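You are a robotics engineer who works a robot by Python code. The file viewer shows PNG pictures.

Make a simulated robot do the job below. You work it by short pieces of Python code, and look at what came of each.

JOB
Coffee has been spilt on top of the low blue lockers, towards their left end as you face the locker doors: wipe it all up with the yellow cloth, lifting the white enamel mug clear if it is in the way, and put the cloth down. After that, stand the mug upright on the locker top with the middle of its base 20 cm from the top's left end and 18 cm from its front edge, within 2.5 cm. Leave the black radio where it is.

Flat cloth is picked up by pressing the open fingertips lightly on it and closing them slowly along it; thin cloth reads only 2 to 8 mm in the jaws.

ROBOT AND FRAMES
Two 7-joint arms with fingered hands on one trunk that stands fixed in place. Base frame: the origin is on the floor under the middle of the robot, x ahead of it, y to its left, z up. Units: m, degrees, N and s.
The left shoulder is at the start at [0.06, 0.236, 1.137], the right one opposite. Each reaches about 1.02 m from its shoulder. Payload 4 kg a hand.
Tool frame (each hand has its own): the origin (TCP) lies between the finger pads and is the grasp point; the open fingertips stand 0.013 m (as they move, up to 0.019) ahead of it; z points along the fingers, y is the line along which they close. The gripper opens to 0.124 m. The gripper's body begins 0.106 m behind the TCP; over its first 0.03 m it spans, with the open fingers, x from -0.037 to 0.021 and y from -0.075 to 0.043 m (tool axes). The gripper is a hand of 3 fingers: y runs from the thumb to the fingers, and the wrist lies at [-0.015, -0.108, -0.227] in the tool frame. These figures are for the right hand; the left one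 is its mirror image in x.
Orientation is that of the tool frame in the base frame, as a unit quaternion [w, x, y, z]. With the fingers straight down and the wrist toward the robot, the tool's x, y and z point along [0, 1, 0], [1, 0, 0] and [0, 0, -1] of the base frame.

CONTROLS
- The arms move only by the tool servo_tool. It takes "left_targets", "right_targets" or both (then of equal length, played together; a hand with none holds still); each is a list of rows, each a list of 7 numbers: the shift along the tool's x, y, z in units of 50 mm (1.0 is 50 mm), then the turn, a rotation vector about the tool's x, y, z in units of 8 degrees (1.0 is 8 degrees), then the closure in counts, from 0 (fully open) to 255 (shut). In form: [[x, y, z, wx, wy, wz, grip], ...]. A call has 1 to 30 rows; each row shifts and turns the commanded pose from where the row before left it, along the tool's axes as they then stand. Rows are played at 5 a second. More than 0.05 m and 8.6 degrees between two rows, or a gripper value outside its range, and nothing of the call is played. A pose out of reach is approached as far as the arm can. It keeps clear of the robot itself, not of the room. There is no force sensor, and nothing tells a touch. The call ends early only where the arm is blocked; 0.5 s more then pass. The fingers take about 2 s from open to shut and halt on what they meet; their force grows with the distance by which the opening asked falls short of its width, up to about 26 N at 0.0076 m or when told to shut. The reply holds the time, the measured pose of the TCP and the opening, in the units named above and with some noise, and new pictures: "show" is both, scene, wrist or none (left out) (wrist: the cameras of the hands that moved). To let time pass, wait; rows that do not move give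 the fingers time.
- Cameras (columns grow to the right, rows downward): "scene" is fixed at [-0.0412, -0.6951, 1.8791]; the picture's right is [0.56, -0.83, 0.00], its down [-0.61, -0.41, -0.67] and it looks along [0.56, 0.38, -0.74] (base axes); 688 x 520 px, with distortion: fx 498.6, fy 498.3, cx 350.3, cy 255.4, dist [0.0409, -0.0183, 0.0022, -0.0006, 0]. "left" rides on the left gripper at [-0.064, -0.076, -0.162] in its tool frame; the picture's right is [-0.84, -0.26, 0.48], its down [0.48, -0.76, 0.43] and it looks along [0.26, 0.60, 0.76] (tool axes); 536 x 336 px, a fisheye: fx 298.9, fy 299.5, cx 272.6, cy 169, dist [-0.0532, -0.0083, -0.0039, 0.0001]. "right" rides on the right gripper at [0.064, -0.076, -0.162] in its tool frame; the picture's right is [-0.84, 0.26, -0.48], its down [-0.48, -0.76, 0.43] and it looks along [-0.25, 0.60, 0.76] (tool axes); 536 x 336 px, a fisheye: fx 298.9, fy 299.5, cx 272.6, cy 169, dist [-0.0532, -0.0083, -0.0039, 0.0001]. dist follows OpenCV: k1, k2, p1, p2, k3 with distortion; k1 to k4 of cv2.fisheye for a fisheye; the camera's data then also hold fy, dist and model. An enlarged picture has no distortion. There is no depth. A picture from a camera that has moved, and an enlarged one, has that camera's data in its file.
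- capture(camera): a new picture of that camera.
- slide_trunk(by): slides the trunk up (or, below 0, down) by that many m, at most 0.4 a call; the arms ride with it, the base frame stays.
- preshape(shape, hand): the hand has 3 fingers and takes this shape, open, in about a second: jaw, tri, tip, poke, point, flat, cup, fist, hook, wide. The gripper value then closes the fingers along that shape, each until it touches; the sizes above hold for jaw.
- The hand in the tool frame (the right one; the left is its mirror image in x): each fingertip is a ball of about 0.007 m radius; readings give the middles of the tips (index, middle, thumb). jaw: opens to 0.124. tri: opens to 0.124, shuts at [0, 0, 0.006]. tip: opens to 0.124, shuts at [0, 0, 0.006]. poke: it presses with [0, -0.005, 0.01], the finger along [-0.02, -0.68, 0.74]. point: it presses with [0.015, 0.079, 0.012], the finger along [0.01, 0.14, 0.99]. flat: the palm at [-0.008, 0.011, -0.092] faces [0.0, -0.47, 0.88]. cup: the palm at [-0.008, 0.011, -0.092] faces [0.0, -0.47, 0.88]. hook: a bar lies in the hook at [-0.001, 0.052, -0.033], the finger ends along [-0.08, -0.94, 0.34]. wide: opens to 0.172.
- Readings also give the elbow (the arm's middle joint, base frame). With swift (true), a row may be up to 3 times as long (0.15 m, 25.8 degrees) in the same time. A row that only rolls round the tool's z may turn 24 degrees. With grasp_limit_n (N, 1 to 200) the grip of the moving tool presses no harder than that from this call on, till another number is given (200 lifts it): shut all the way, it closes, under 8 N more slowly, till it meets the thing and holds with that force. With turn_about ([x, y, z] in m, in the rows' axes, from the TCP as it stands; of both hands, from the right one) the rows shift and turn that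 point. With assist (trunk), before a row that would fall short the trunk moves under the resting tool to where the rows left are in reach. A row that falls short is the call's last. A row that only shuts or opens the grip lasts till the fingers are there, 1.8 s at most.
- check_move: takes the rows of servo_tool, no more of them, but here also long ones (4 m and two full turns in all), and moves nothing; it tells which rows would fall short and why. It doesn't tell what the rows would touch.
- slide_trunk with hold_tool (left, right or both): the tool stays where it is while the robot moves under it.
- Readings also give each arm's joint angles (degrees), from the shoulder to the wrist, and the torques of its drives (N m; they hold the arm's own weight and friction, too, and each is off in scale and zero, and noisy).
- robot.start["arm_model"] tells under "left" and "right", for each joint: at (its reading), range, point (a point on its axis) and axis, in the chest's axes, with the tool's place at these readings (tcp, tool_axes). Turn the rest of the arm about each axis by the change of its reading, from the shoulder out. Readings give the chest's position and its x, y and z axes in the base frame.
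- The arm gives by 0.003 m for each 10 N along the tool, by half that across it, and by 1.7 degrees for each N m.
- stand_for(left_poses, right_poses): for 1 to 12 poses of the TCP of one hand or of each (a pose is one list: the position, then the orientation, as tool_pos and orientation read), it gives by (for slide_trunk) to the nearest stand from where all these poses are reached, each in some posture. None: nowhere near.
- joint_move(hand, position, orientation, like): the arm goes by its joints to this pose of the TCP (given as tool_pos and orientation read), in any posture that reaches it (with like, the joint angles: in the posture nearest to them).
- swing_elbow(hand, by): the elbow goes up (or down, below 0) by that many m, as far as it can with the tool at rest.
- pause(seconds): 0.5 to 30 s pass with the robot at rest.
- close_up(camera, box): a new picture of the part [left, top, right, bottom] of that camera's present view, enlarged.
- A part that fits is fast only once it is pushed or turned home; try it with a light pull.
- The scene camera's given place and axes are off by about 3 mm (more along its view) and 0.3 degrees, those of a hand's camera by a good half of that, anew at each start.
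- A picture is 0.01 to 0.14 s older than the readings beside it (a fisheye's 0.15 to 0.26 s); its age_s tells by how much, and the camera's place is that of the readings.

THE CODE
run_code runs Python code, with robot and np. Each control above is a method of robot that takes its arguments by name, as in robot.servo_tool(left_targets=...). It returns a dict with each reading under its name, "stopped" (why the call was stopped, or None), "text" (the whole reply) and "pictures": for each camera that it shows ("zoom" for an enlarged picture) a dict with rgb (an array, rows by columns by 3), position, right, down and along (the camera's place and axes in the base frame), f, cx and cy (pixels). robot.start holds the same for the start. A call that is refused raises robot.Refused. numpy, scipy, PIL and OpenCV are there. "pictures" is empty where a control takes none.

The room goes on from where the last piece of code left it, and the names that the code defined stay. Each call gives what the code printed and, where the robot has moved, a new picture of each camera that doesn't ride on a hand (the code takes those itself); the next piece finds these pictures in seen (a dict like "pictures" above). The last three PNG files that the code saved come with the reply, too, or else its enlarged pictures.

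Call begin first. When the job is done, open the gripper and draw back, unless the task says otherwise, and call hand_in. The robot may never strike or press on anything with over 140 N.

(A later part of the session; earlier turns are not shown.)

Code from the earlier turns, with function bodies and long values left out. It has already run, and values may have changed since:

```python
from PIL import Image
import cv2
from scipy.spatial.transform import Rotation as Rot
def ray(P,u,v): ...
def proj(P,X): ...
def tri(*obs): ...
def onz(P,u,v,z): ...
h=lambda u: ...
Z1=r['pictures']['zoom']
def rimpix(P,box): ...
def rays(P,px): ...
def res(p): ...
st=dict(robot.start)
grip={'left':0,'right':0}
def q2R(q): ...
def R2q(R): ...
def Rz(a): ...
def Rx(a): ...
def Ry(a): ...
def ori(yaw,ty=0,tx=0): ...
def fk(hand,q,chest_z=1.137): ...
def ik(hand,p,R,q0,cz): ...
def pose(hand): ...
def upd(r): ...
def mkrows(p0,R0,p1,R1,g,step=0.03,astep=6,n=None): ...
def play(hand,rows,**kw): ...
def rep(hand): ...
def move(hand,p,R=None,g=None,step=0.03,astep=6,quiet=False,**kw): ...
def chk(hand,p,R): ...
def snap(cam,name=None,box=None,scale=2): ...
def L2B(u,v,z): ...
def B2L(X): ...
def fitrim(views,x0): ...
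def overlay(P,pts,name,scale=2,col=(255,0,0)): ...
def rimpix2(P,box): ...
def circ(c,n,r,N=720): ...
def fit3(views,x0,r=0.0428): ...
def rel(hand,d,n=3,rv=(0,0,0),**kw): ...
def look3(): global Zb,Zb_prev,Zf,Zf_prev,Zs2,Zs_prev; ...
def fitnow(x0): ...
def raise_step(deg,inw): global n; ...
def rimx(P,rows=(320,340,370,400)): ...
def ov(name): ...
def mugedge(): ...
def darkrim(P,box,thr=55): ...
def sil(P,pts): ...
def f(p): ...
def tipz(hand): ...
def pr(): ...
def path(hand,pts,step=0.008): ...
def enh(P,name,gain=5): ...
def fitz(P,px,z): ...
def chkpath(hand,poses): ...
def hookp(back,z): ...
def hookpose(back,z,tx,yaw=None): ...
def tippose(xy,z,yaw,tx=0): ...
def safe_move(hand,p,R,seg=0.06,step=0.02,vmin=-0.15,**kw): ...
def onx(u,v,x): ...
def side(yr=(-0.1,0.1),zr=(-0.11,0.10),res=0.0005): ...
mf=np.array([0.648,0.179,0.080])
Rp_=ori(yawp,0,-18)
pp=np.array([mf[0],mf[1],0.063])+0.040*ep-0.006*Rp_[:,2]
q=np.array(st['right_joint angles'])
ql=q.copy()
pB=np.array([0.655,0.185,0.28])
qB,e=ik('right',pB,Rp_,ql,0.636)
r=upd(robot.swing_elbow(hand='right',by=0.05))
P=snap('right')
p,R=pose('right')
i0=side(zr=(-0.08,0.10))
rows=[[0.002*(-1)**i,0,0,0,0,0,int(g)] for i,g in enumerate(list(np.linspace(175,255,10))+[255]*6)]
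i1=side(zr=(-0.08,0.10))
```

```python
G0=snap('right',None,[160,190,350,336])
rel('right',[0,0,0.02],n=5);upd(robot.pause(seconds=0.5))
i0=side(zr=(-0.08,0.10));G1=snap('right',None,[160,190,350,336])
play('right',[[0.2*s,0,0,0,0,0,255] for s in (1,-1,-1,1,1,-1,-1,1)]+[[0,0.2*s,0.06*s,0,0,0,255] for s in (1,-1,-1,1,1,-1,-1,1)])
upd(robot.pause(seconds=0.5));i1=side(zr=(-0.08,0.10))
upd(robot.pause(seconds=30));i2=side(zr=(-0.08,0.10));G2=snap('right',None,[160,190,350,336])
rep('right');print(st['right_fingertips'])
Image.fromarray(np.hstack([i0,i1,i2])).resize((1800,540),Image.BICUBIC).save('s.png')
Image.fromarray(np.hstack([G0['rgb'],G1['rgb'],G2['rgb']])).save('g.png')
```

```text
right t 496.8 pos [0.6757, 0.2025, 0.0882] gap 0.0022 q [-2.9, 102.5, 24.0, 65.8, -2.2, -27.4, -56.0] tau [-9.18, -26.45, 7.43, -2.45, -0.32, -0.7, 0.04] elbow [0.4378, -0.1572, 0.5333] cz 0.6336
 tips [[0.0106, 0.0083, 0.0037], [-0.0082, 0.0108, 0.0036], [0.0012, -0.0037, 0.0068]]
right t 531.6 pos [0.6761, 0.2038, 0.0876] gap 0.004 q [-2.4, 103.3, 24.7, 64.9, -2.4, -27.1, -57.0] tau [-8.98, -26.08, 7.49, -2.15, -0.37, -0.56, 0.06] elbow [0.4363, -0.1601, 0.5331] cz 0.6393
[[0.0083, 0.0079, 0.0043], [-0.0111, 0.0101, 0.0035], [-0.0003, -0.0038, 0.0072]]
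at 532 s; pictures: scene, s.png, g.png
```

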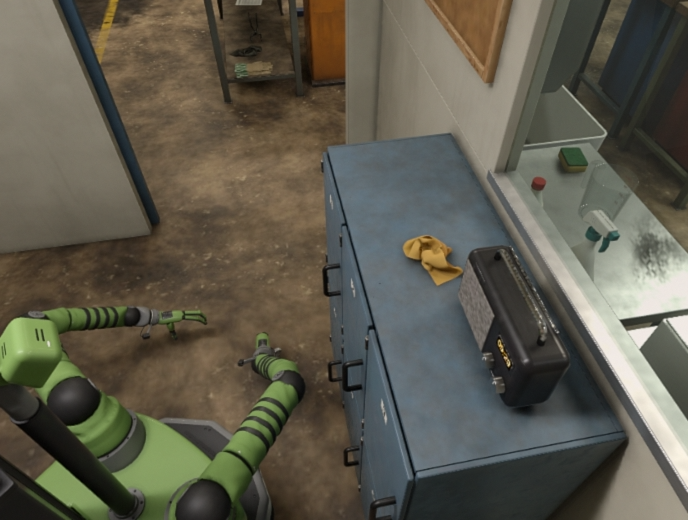

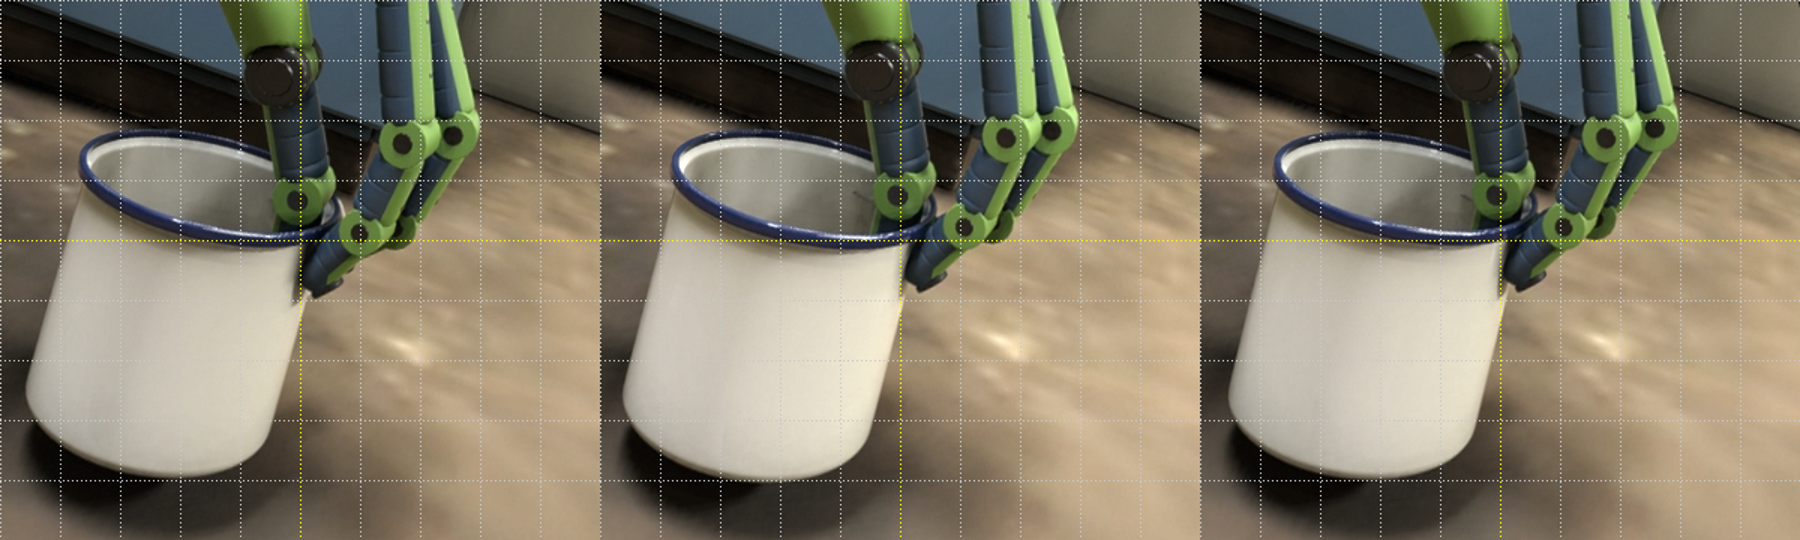

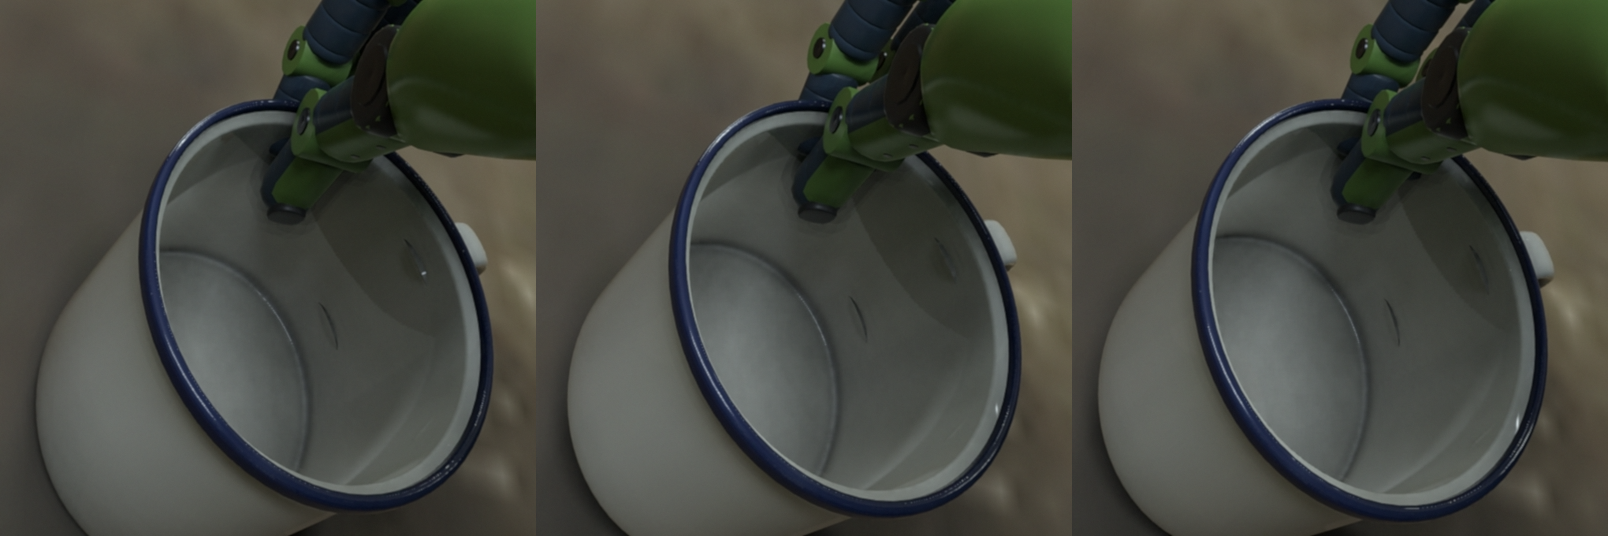

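```python
rel('right',[0,0,0.02],n=3)
upd(robot.slide_trunk(by=0.29));print(st['stopped'],st['right_tool_pos'],st['right_finger_gap'])
upd(robot.slide_trunk(by=min(0.29,st['trunk travel left (down, up)'][1]-0.01)));print(st['stopped'],st['trunk travel left (down, up)']);rep('right');rep('left')
Rup=ori(15,0,-18);Rpl=ori(-10,0,-20)
epl=np.array([np.cos(np.radians(-10)),np.sin(np.radians(-10)),0])
ppl=L2B(0.2,0.18,1.13)+0.035*epl
chkpath('right',[([0.68,0.17,1.0],ori(35,0,-18)),([0.70,0.06,1.25],Rup),(ppl+[0,0,0.09],Rpl),(ppl,Rpl)])
G3=snap('right','g.png',[160,190,350,336])
```

```text
right t 532.8 pos [0.6757, 0.2034, 0.1066] gap 0.0039 q [-3.1, 100.5, 24.2, 68.1, -0.3, -27.9, -57.2] tau [-9.07, -26.53, 7.56, -2.32, -0.3, -0.58, 0.01] elbow [0.4414, -0.1623, 0.552] cz 0.6393
 tips [[0.0105, 0.0074, 0.0039], [-0.0111, 0.0101, 0.0035], [-0.0003, -0.0038, 0.0072]]
None [0.677, 0.2027, 0.3977] 0.0047
None [-0.58, 0.01]
right t 541.5 pos [0.6766, 0.2055, 0.6875] gap 0.0061 q [-3.0, 100.1, 24.4, 68.7, 0.1, -28.1, -57.7] tau [-9.01, -26.53, 7.87, -2.06, -0.36, -0.63, 0.06] elbow [0.4435, -0.1663, 1.1284] cz 1.2157
left t 541.5 pos [0.5613, 0.502, 0.7096] gap 0.1238 q [81.5, 77.7, 44.2, 84.7, 15.5, 24.5, -127.1] tau [-3.88, -21.36, 10.37, 0.85, 0.36, 0.62, 0.05] elbow [0.1457, 0.6199, 1.1375] cz 1.2157
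26 every row is in reach
right fingertips at the last pose, as now bent (base frame): [[0.906, -0.278, 1.131], [0.901, -0.294, 1.132], [0.894, -0.282, 1.123]]
at 541 s; pictures: scene, g.png
```

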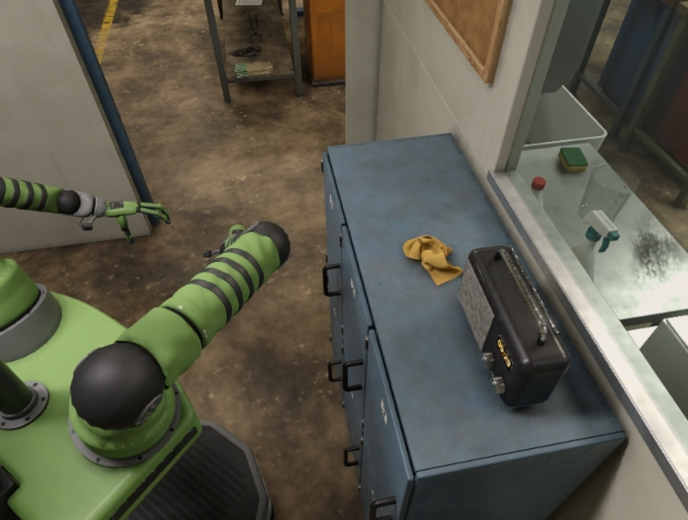

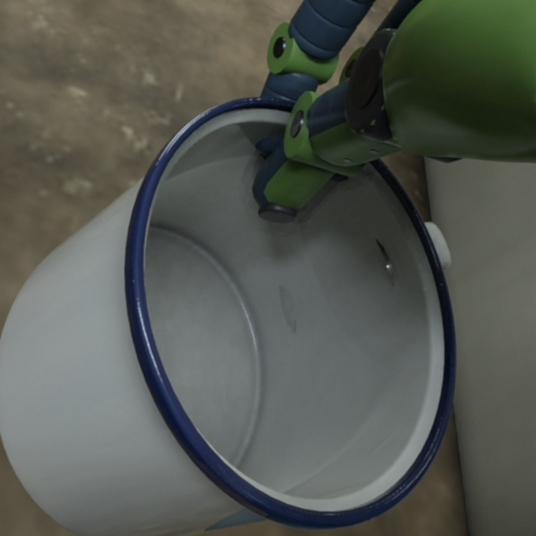

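```python
p0,R0=pose('right');rows=[]
for p,R in [(np.array([0.68,0.17,1.0]),ori(35,0,-17)),(np.array([0.70,0.08,1.22]),ori(20,0,-16)),(np.array([0.76,-0.06,1.23]),ori(8,0,-16)),(ppl+[0,0,0.06],ori(-10,0,-16))]:
    rows+=mkrows(p0,R0,p,R,255,0.024,5);p0,R0=p,R
print(len(rows));play('right',rows);rep('right');print(st['right_fingertips'])
G4=snap('right','g.png',[150,180,350,336])
Zs=snap('scene','z.png',[340,120,460,220])
```

```text
42
right t 551.4 pos [0.8944, -0.284, 1.1936] gap 0.0057 q [-0.9, 44.1, 2.4, 65.8, 119.1, -26.2, -132.9] tau [-9.11, -26.25, 3.54, -9.42, -0.3, 0.85, 0.11] elbow [0.3637, -0.3189, 1.4597] cz 1.2145
[[0.0071, 0.0089, 0.0052], [-0.0102, 0.0066, 0.0012], [0.0, -0.0041, 0.0082]]
at 551 s; pictures: scene, g.png, z.png
```

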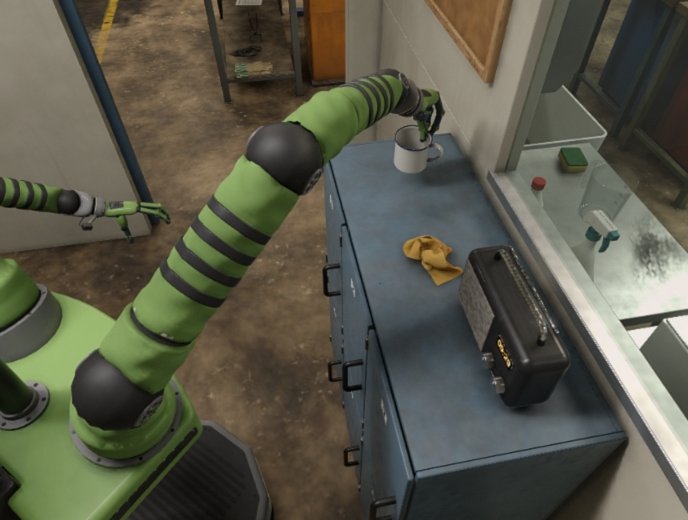

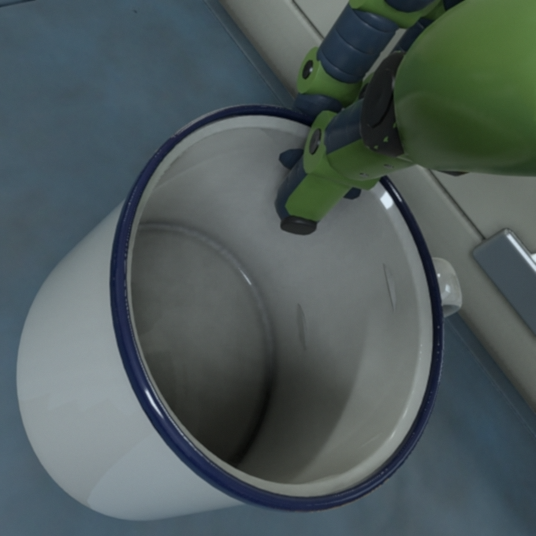

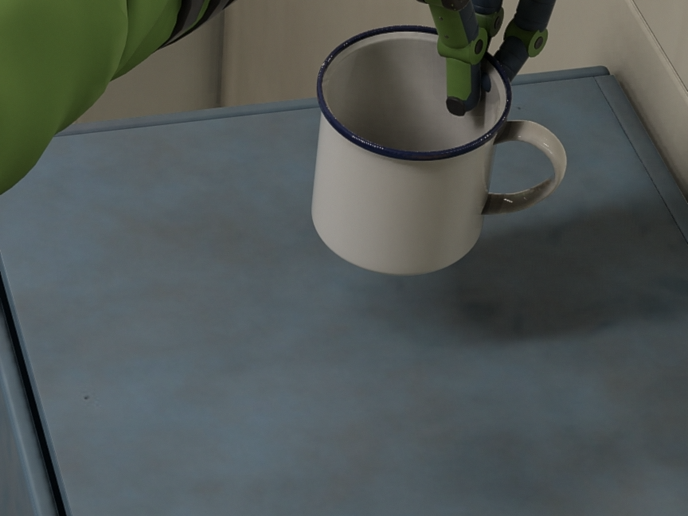

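```python
pa=rimpix2(G4,[100,90,460,520]);pb=rimpix2(Zs,[310,20,520,170]);print(len(pa),len(pb))
Zc=dict(Zs);Zc['position']=Zs['position']+np.array([0.002,-0.007,0])
c,n,e=fit3([(G4,rays(G4,pa[::max(1,len(pa)//100)]),1),(Zc,rays(Zs,pb[::max(1,len(pb)//60)]),0.6)],[0.855,-0.277,1.2,0.02,0.02])
print(c,n,e,'tilt',np.degrees(np.arccos(n[2])),'base',B2L(c-0.080*n))
overlay(G4,np.r_[circ(c,n,0.0428,60),circ(c-0.079*n,n,0.04,60)],'o1.png',1)
overlay(Zc,np.r_[circ(c,n,0.0428,60),circ(c-0.079*n,n,0.04,60)],'o2.png',1)
p0,R0=pose('right')
a=np.cross(n,[0,0,1.]);Rr_=Rot.from_rotvec(a/np.linalg.norm(a)*np.arccos(n[2])).as_matrix()
base=c-0.080*n;T=L2B(0.197,0.181,1.060)
Rset=Rr_@R0;pset=T+Rr_@(p0-base);print(pset)
if e<0.002 and n[2]>0.96:
    move('right',pset+[0,0,0.012],Rset,step=0.008,astep=2)
    snap('scene','z.png',[340,130,460,230]);
```

```text
5080 706
[ 0.8612 -0.2722  1.2043] [-0.0812 -0.062   0.9948] 0.0006137285658880624 tilt 5.864881754286847 base [0.1866 0.1786 1.1248]
[ 0.8942 -0.2887  1.1274]
right t 553.3 pos [0.8951, -0.2871, 1.1376] gap 0.0057 q [-0.2, 48.7, 2.1, 64.1, 117.1, -28.5, -133.8] tau [-10.33, -28.27, 3.37, -8.71, -0.38, 0.79, 0.07] elbow [0.3825, -0.3131, 1.4346] cz 1.2145
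  err [ 0.0009  0.0016 -0.0018] [ 0.1 -0.   0. ]
at 553 s; pictures: scene, o1.png, o2.png, z.png
```

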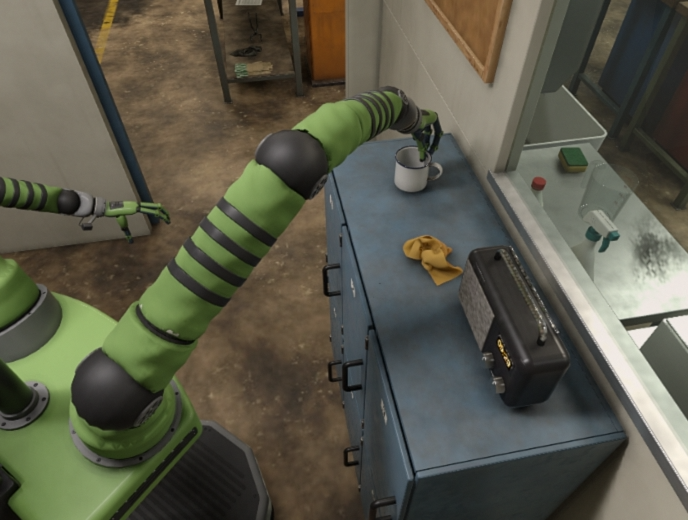

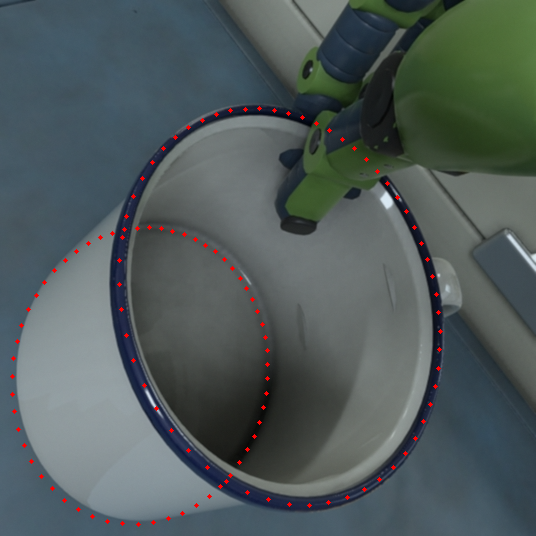

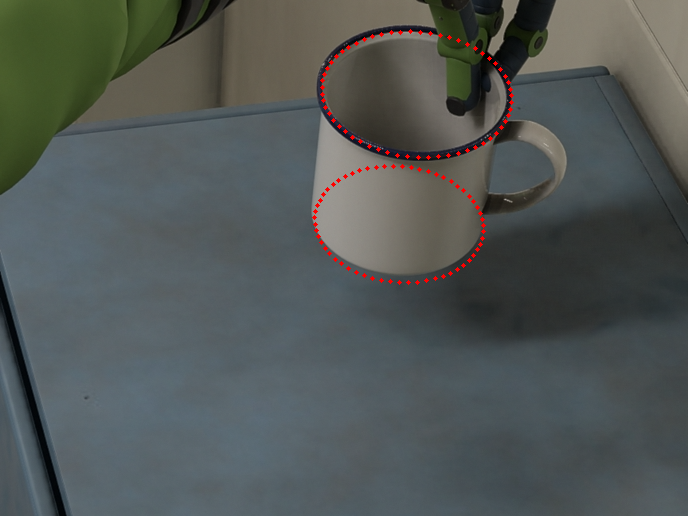

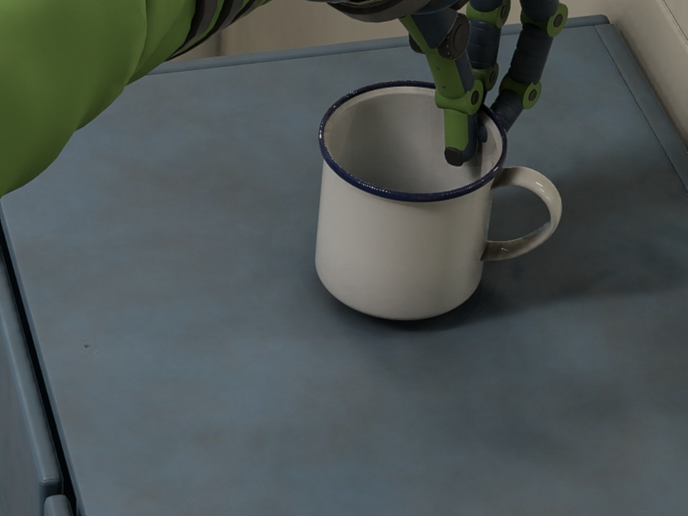

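```python
tau0=np.array(st['right_joint torques'])
for i in range(7):
    p0,R0=pose('right');play('right',mkrows(p0,R0,p0+[0,0,-0.002],R0,255,n=2))
    d=np.array(st['right_joint torques'])-tau0;print(st['right_tool_pos'],st['right_finger_gap'],d)
    if d[1]>3.0 or st['right_tool_pos'][2]<pset[2]-0.002: break
snap('scene','z0.png',[340,130,460,230])
play('right',[[0.002*(-1)**i,0,0,0,0,0,int(g)] for i,g in enumerate(list(np.linspace(248,170,10))+[170,170])]);grip['right']=170
upd(robot.pause(seconds=1));rep('right');print(st['right_fingertips'])
snap('scene','z.png',[340,130,460,230]);snap('right','g.png',[150,180,350,336]);
```

```text
[0.896, -0.2882, 1.1363] 0.0057 [ 0.41  0.89 -0.02  0.21  0.04  0.04  0.01]
[0.8962, -0.2879, 1.1347] 0.0057 [0.3  0.57 0.18 0.21 0.02 0.01 0.  ]
[0.8951, -0.2874, 1.1313] 0.0057 [ 0.28  0.91 -0.19 -0.16  0.19 -0.01 -0.05]
[0.8953, -0.2863, 1.1307] 0.0057 [ 0.59  0.9  -0.45  0.06  0.05  0.    0.02]
[0.8954, -0.288, 1.1286] 0.0057 [ 1.93  2.16 -0.4   0.18  0.19 -0.38 -0.09]
[0.8954, -0.2884, 1.1284] 0.0057 [ 1.88  3.16 -0.87  1.94  0.16 -0.49 -0.06]
right t 562.0 pos [0.8952, -0.2873, 1.1251] gap 0.0421 q [-1.1, 49.5, -0.3, 64.5, 117.8, -26.8, -132.9] tau [-9.24, -26.95, 3.47, -8.35, -0.21, 0.6, 0.04] elbow [0.3885, -0.3072, 1.4315] cz 1.2149
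[[0.008, 0.0269, 0.0054], [-0.0081, 0.0279, 0.0054], [-0.0014, -0.0287, 0.0086]]
at 562 s; pictures: scene, z0.png, z.png, g.png
```

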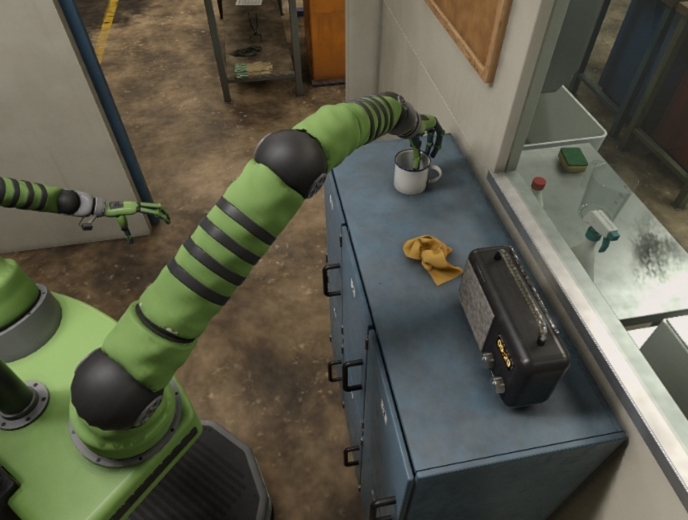

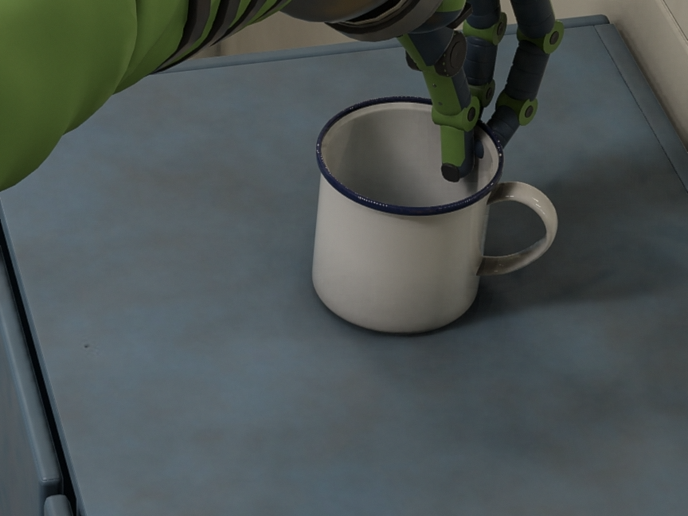

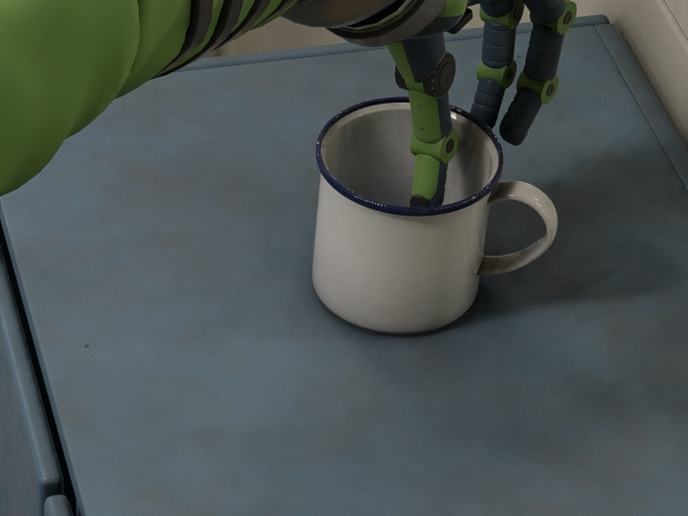

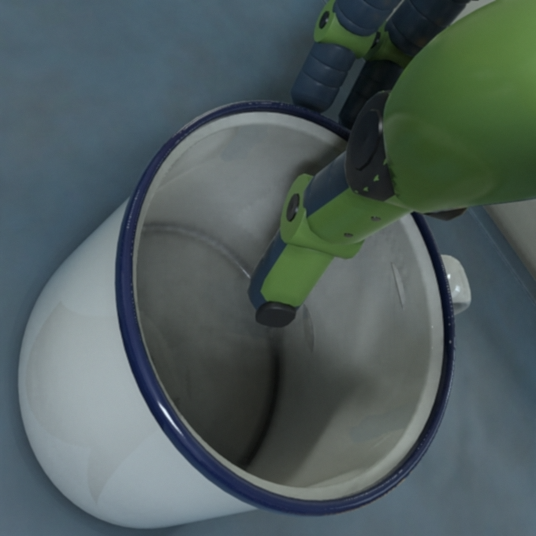

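```python
p0,R0=pose('right')
move('right',p0+[0,0,0.06],R0,step=0.006,quiet=True)
move('right',p0+[-0.03,0.01,0.13],R0,step=0.015,quiet=True)
chkpath('right',[([0.72,-0.15,1.28],ori(-5,0,-15)),([0.48,-0.15,1.30],ori(5,0,-15))])
move('right',[0.72,-0.15,1.28],ori(-5,0,-15),g=0,step=0.025)
upd(robot.pause(seconds=0.5))
Rm=snap('right','r.png')
move('right',[0.48,-0.15,1.30],ori(5,0,-15),step=0.025)
upd(robot.pause(seconds=0.5))
Zfin=snap('scene','z.png',[310,115,490,250])
```

```text
11 every row is in reach
right fingertips at the last pose, as now bent (base frame): [[0.505, -0.137, 1.303], [0.508, -0.154, 1.303], [0.453, -0.151, 1.285]]
right t 568.6 pos [0.7205, -0.149, 1.279] gap 0.1169 q [-18.4, 21.1, 0.5, 98.2, 107.5, -33.3, -111.4] tau [-5.77, -16.86, 4.09, -8.36, -0.29, 0.3, -0.01] elbow [0.2302, -0.3049, 1.5723] cz 1.2167
  err [ 0.0005  0.001  -0.001 ] [-0.3  0.3 -0.4]
right t 573.1 pos [0.4787, -0.1499, 1.2998] gap 0.1169 q [-23.3, -12.1, 5.5, 133.5, 111.1, -31.9, -112.9] tau [-2.24, -3.44, 2.8, -8.97, -0.35, 0.32, 0.01] elbow [0.018, -0.3847, 1.5856] cz 1.2168
  err [-0.0013  0.0001 -0.0002] [ 0.1 -0.5 -0.1]
at 575 s; pictures: scene, r.png, z.png
```

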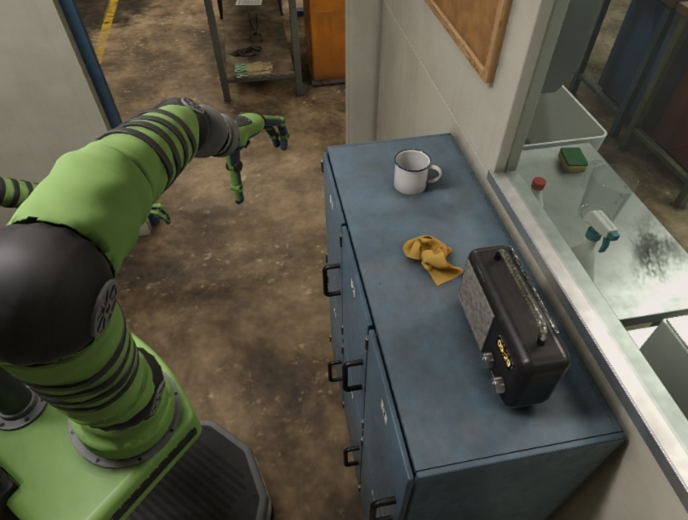

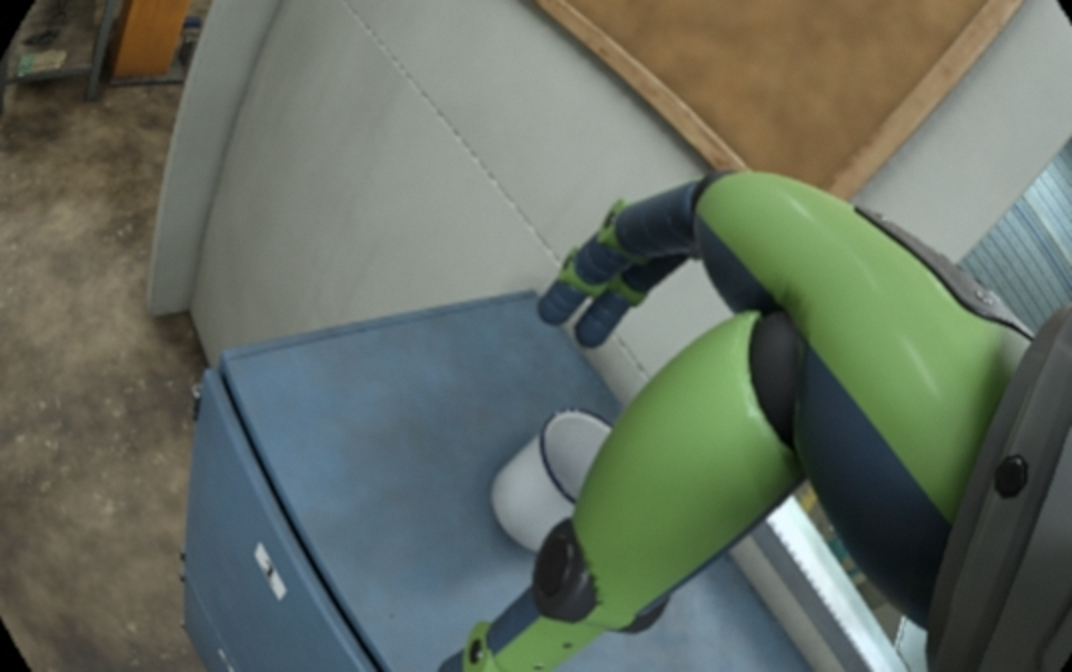

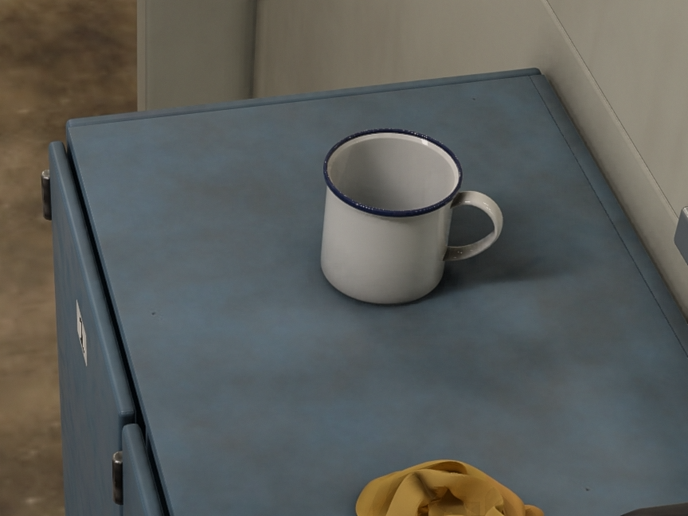

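```python
pb=rimpix2(Zfin,[315,120,470,225]);print(len(pb))
for zt in (1.058,1.062):
    f_=fitz(Zfin,pb,zt+0.079);m_=np.array([f_[0],f_[1]])
    def dist(a,b):
        A=onz(Zfin,*a,zt)[:2];B=onz(Zfin,*b,zt)[:2];d=(B-A)/np.linalg.norm(B-A);w=m_-A;return abs(d[0]*w[1]-d[1]*w[0])
    print(zt,f_,'from left end',dist((70,120),(536,69)).round(4),'from front edge',dist((68,128),(143,410)).round(4),'from door face',dist((50,146),(120,415)).round(4))
Z1b=snap('scene',None,[380,200,640,440])
Image.fromarray(np.hstack([Z1['rgb'],Z1b['rgb']])).save('radio.png')
Rn=snap('right','r.png')
Zx=snap('scene',None,[335,150,435,225]);enh(Zx,'e2.png',5)
```

```text
507
1.058 [ 0.867  -0.2636  0.0435] from left end 0.2022 from front edge 0.1816 from door face 0.1969
1.062 [ 0.8621 -0.2659  0.0433] from left end 0.2017 from front edge 0.1805 from door face 0.1957
at 579 s; pictures: radio.png, r.png, e2.png
```

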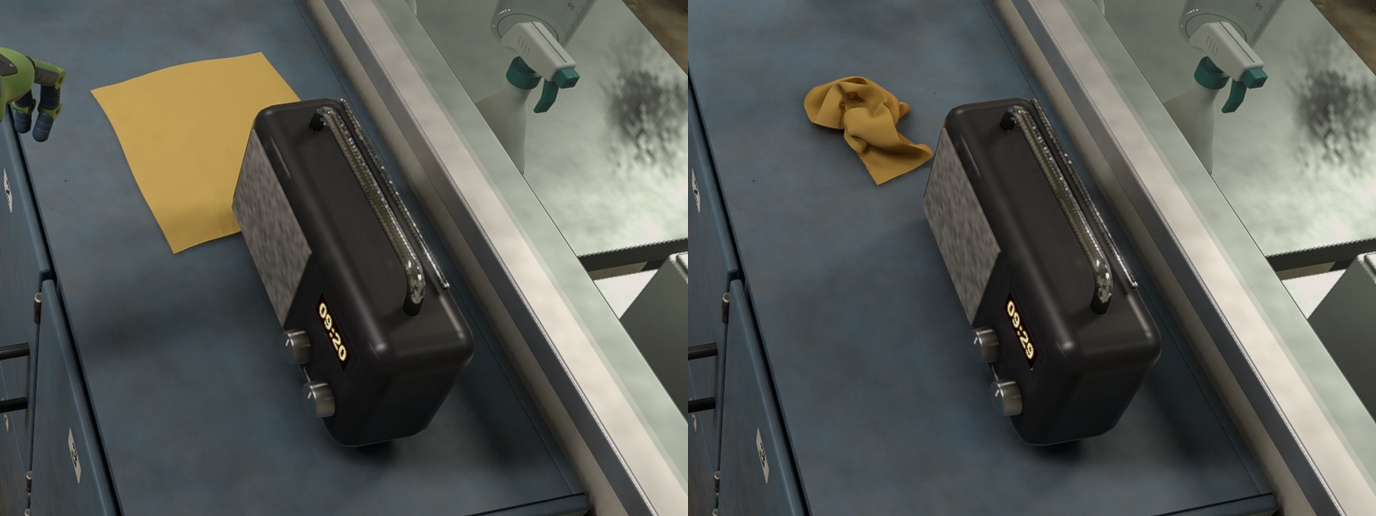

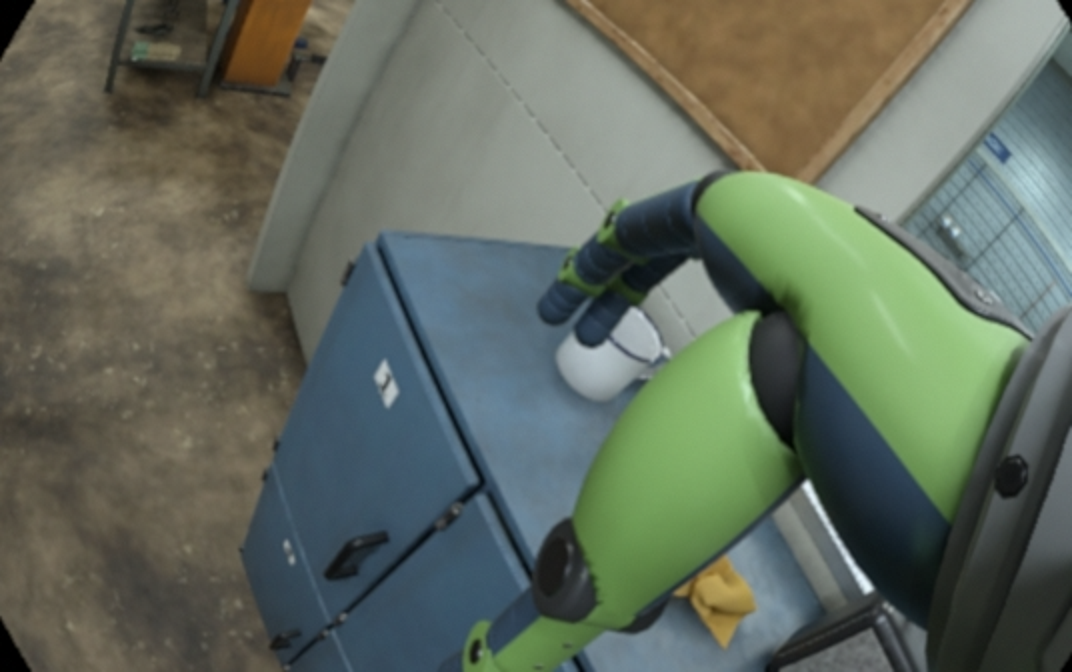

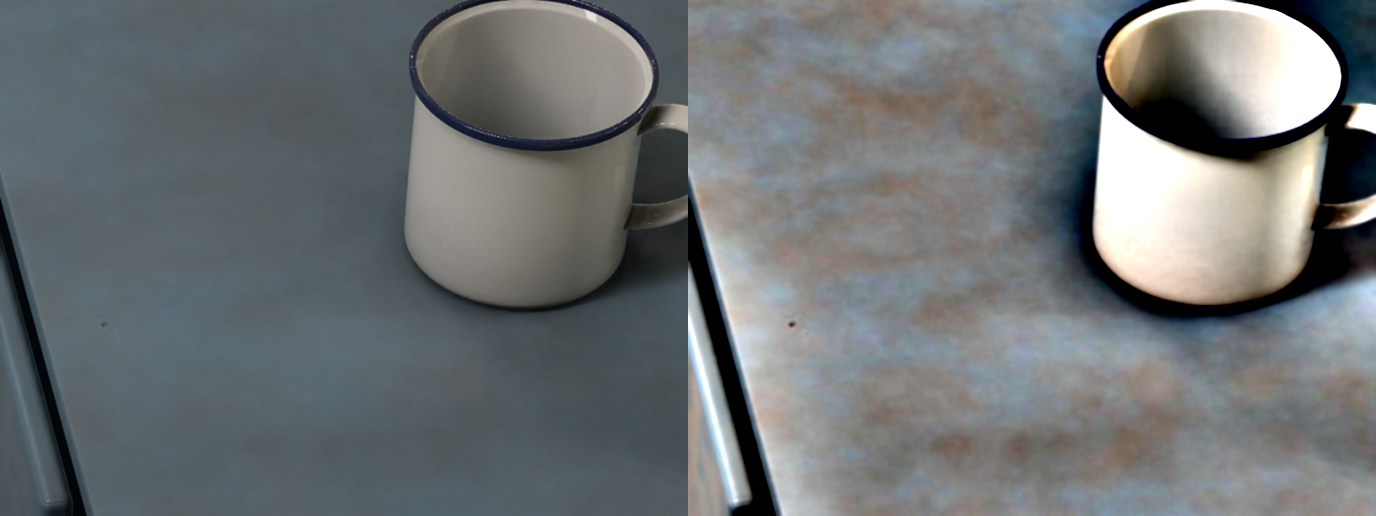

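```python
ga=cv2.cvtColor(Z1['rgb'],cv2.COLOR_RGB2GRAY).astype(np.float32);gb=cv2.cvtColor(Z1b['rgb'],cv2.COLOR_RGB2GRAY).astype(np.float32)
for nm,(x0,y0,x1,y1) in {'radio left':(295,100,365,170),'radio knobs':(275,325,345,425),'radio right':(390,260,470,350),'spray (fixed ref)':(500,20,580,110)}.items():
    m=cv2.matchTemplate(gb[y0-10:y1+10,x0-10:x1+10],ga[y0:y1,x0:x1],cv2.TM_CCOEFF_NORMED);_,s_,_,l=cv2.minMaxLoc(m)
    print(nm,np.array(l)-10,round(s_,2),'mm per px',round(1000*0.95/Z1['f'],2))
print(st['left_finger_gap'],st['right_finger_gap'],st['left_tool_pos'],st['right_tool_pos'])
```

```text
radio left [ 2 -1] 0.85 mm per px 0.88
radio knobs [ 0 -2] 0.94 mm per px 0.88
radio right [ 0 -1] 0.96 mm per px 0.88
spray (fixed ref) [0 0] 1.0 mm per px 0.88
0.1238 0.1169 [0.5608, 0.5018, 0.7103] [0.4787, -0.15, 1.2997]
at 579 s; pictures: none, as the robot has not moved
```

Request:
hand_in()

```text
Handed in.
```

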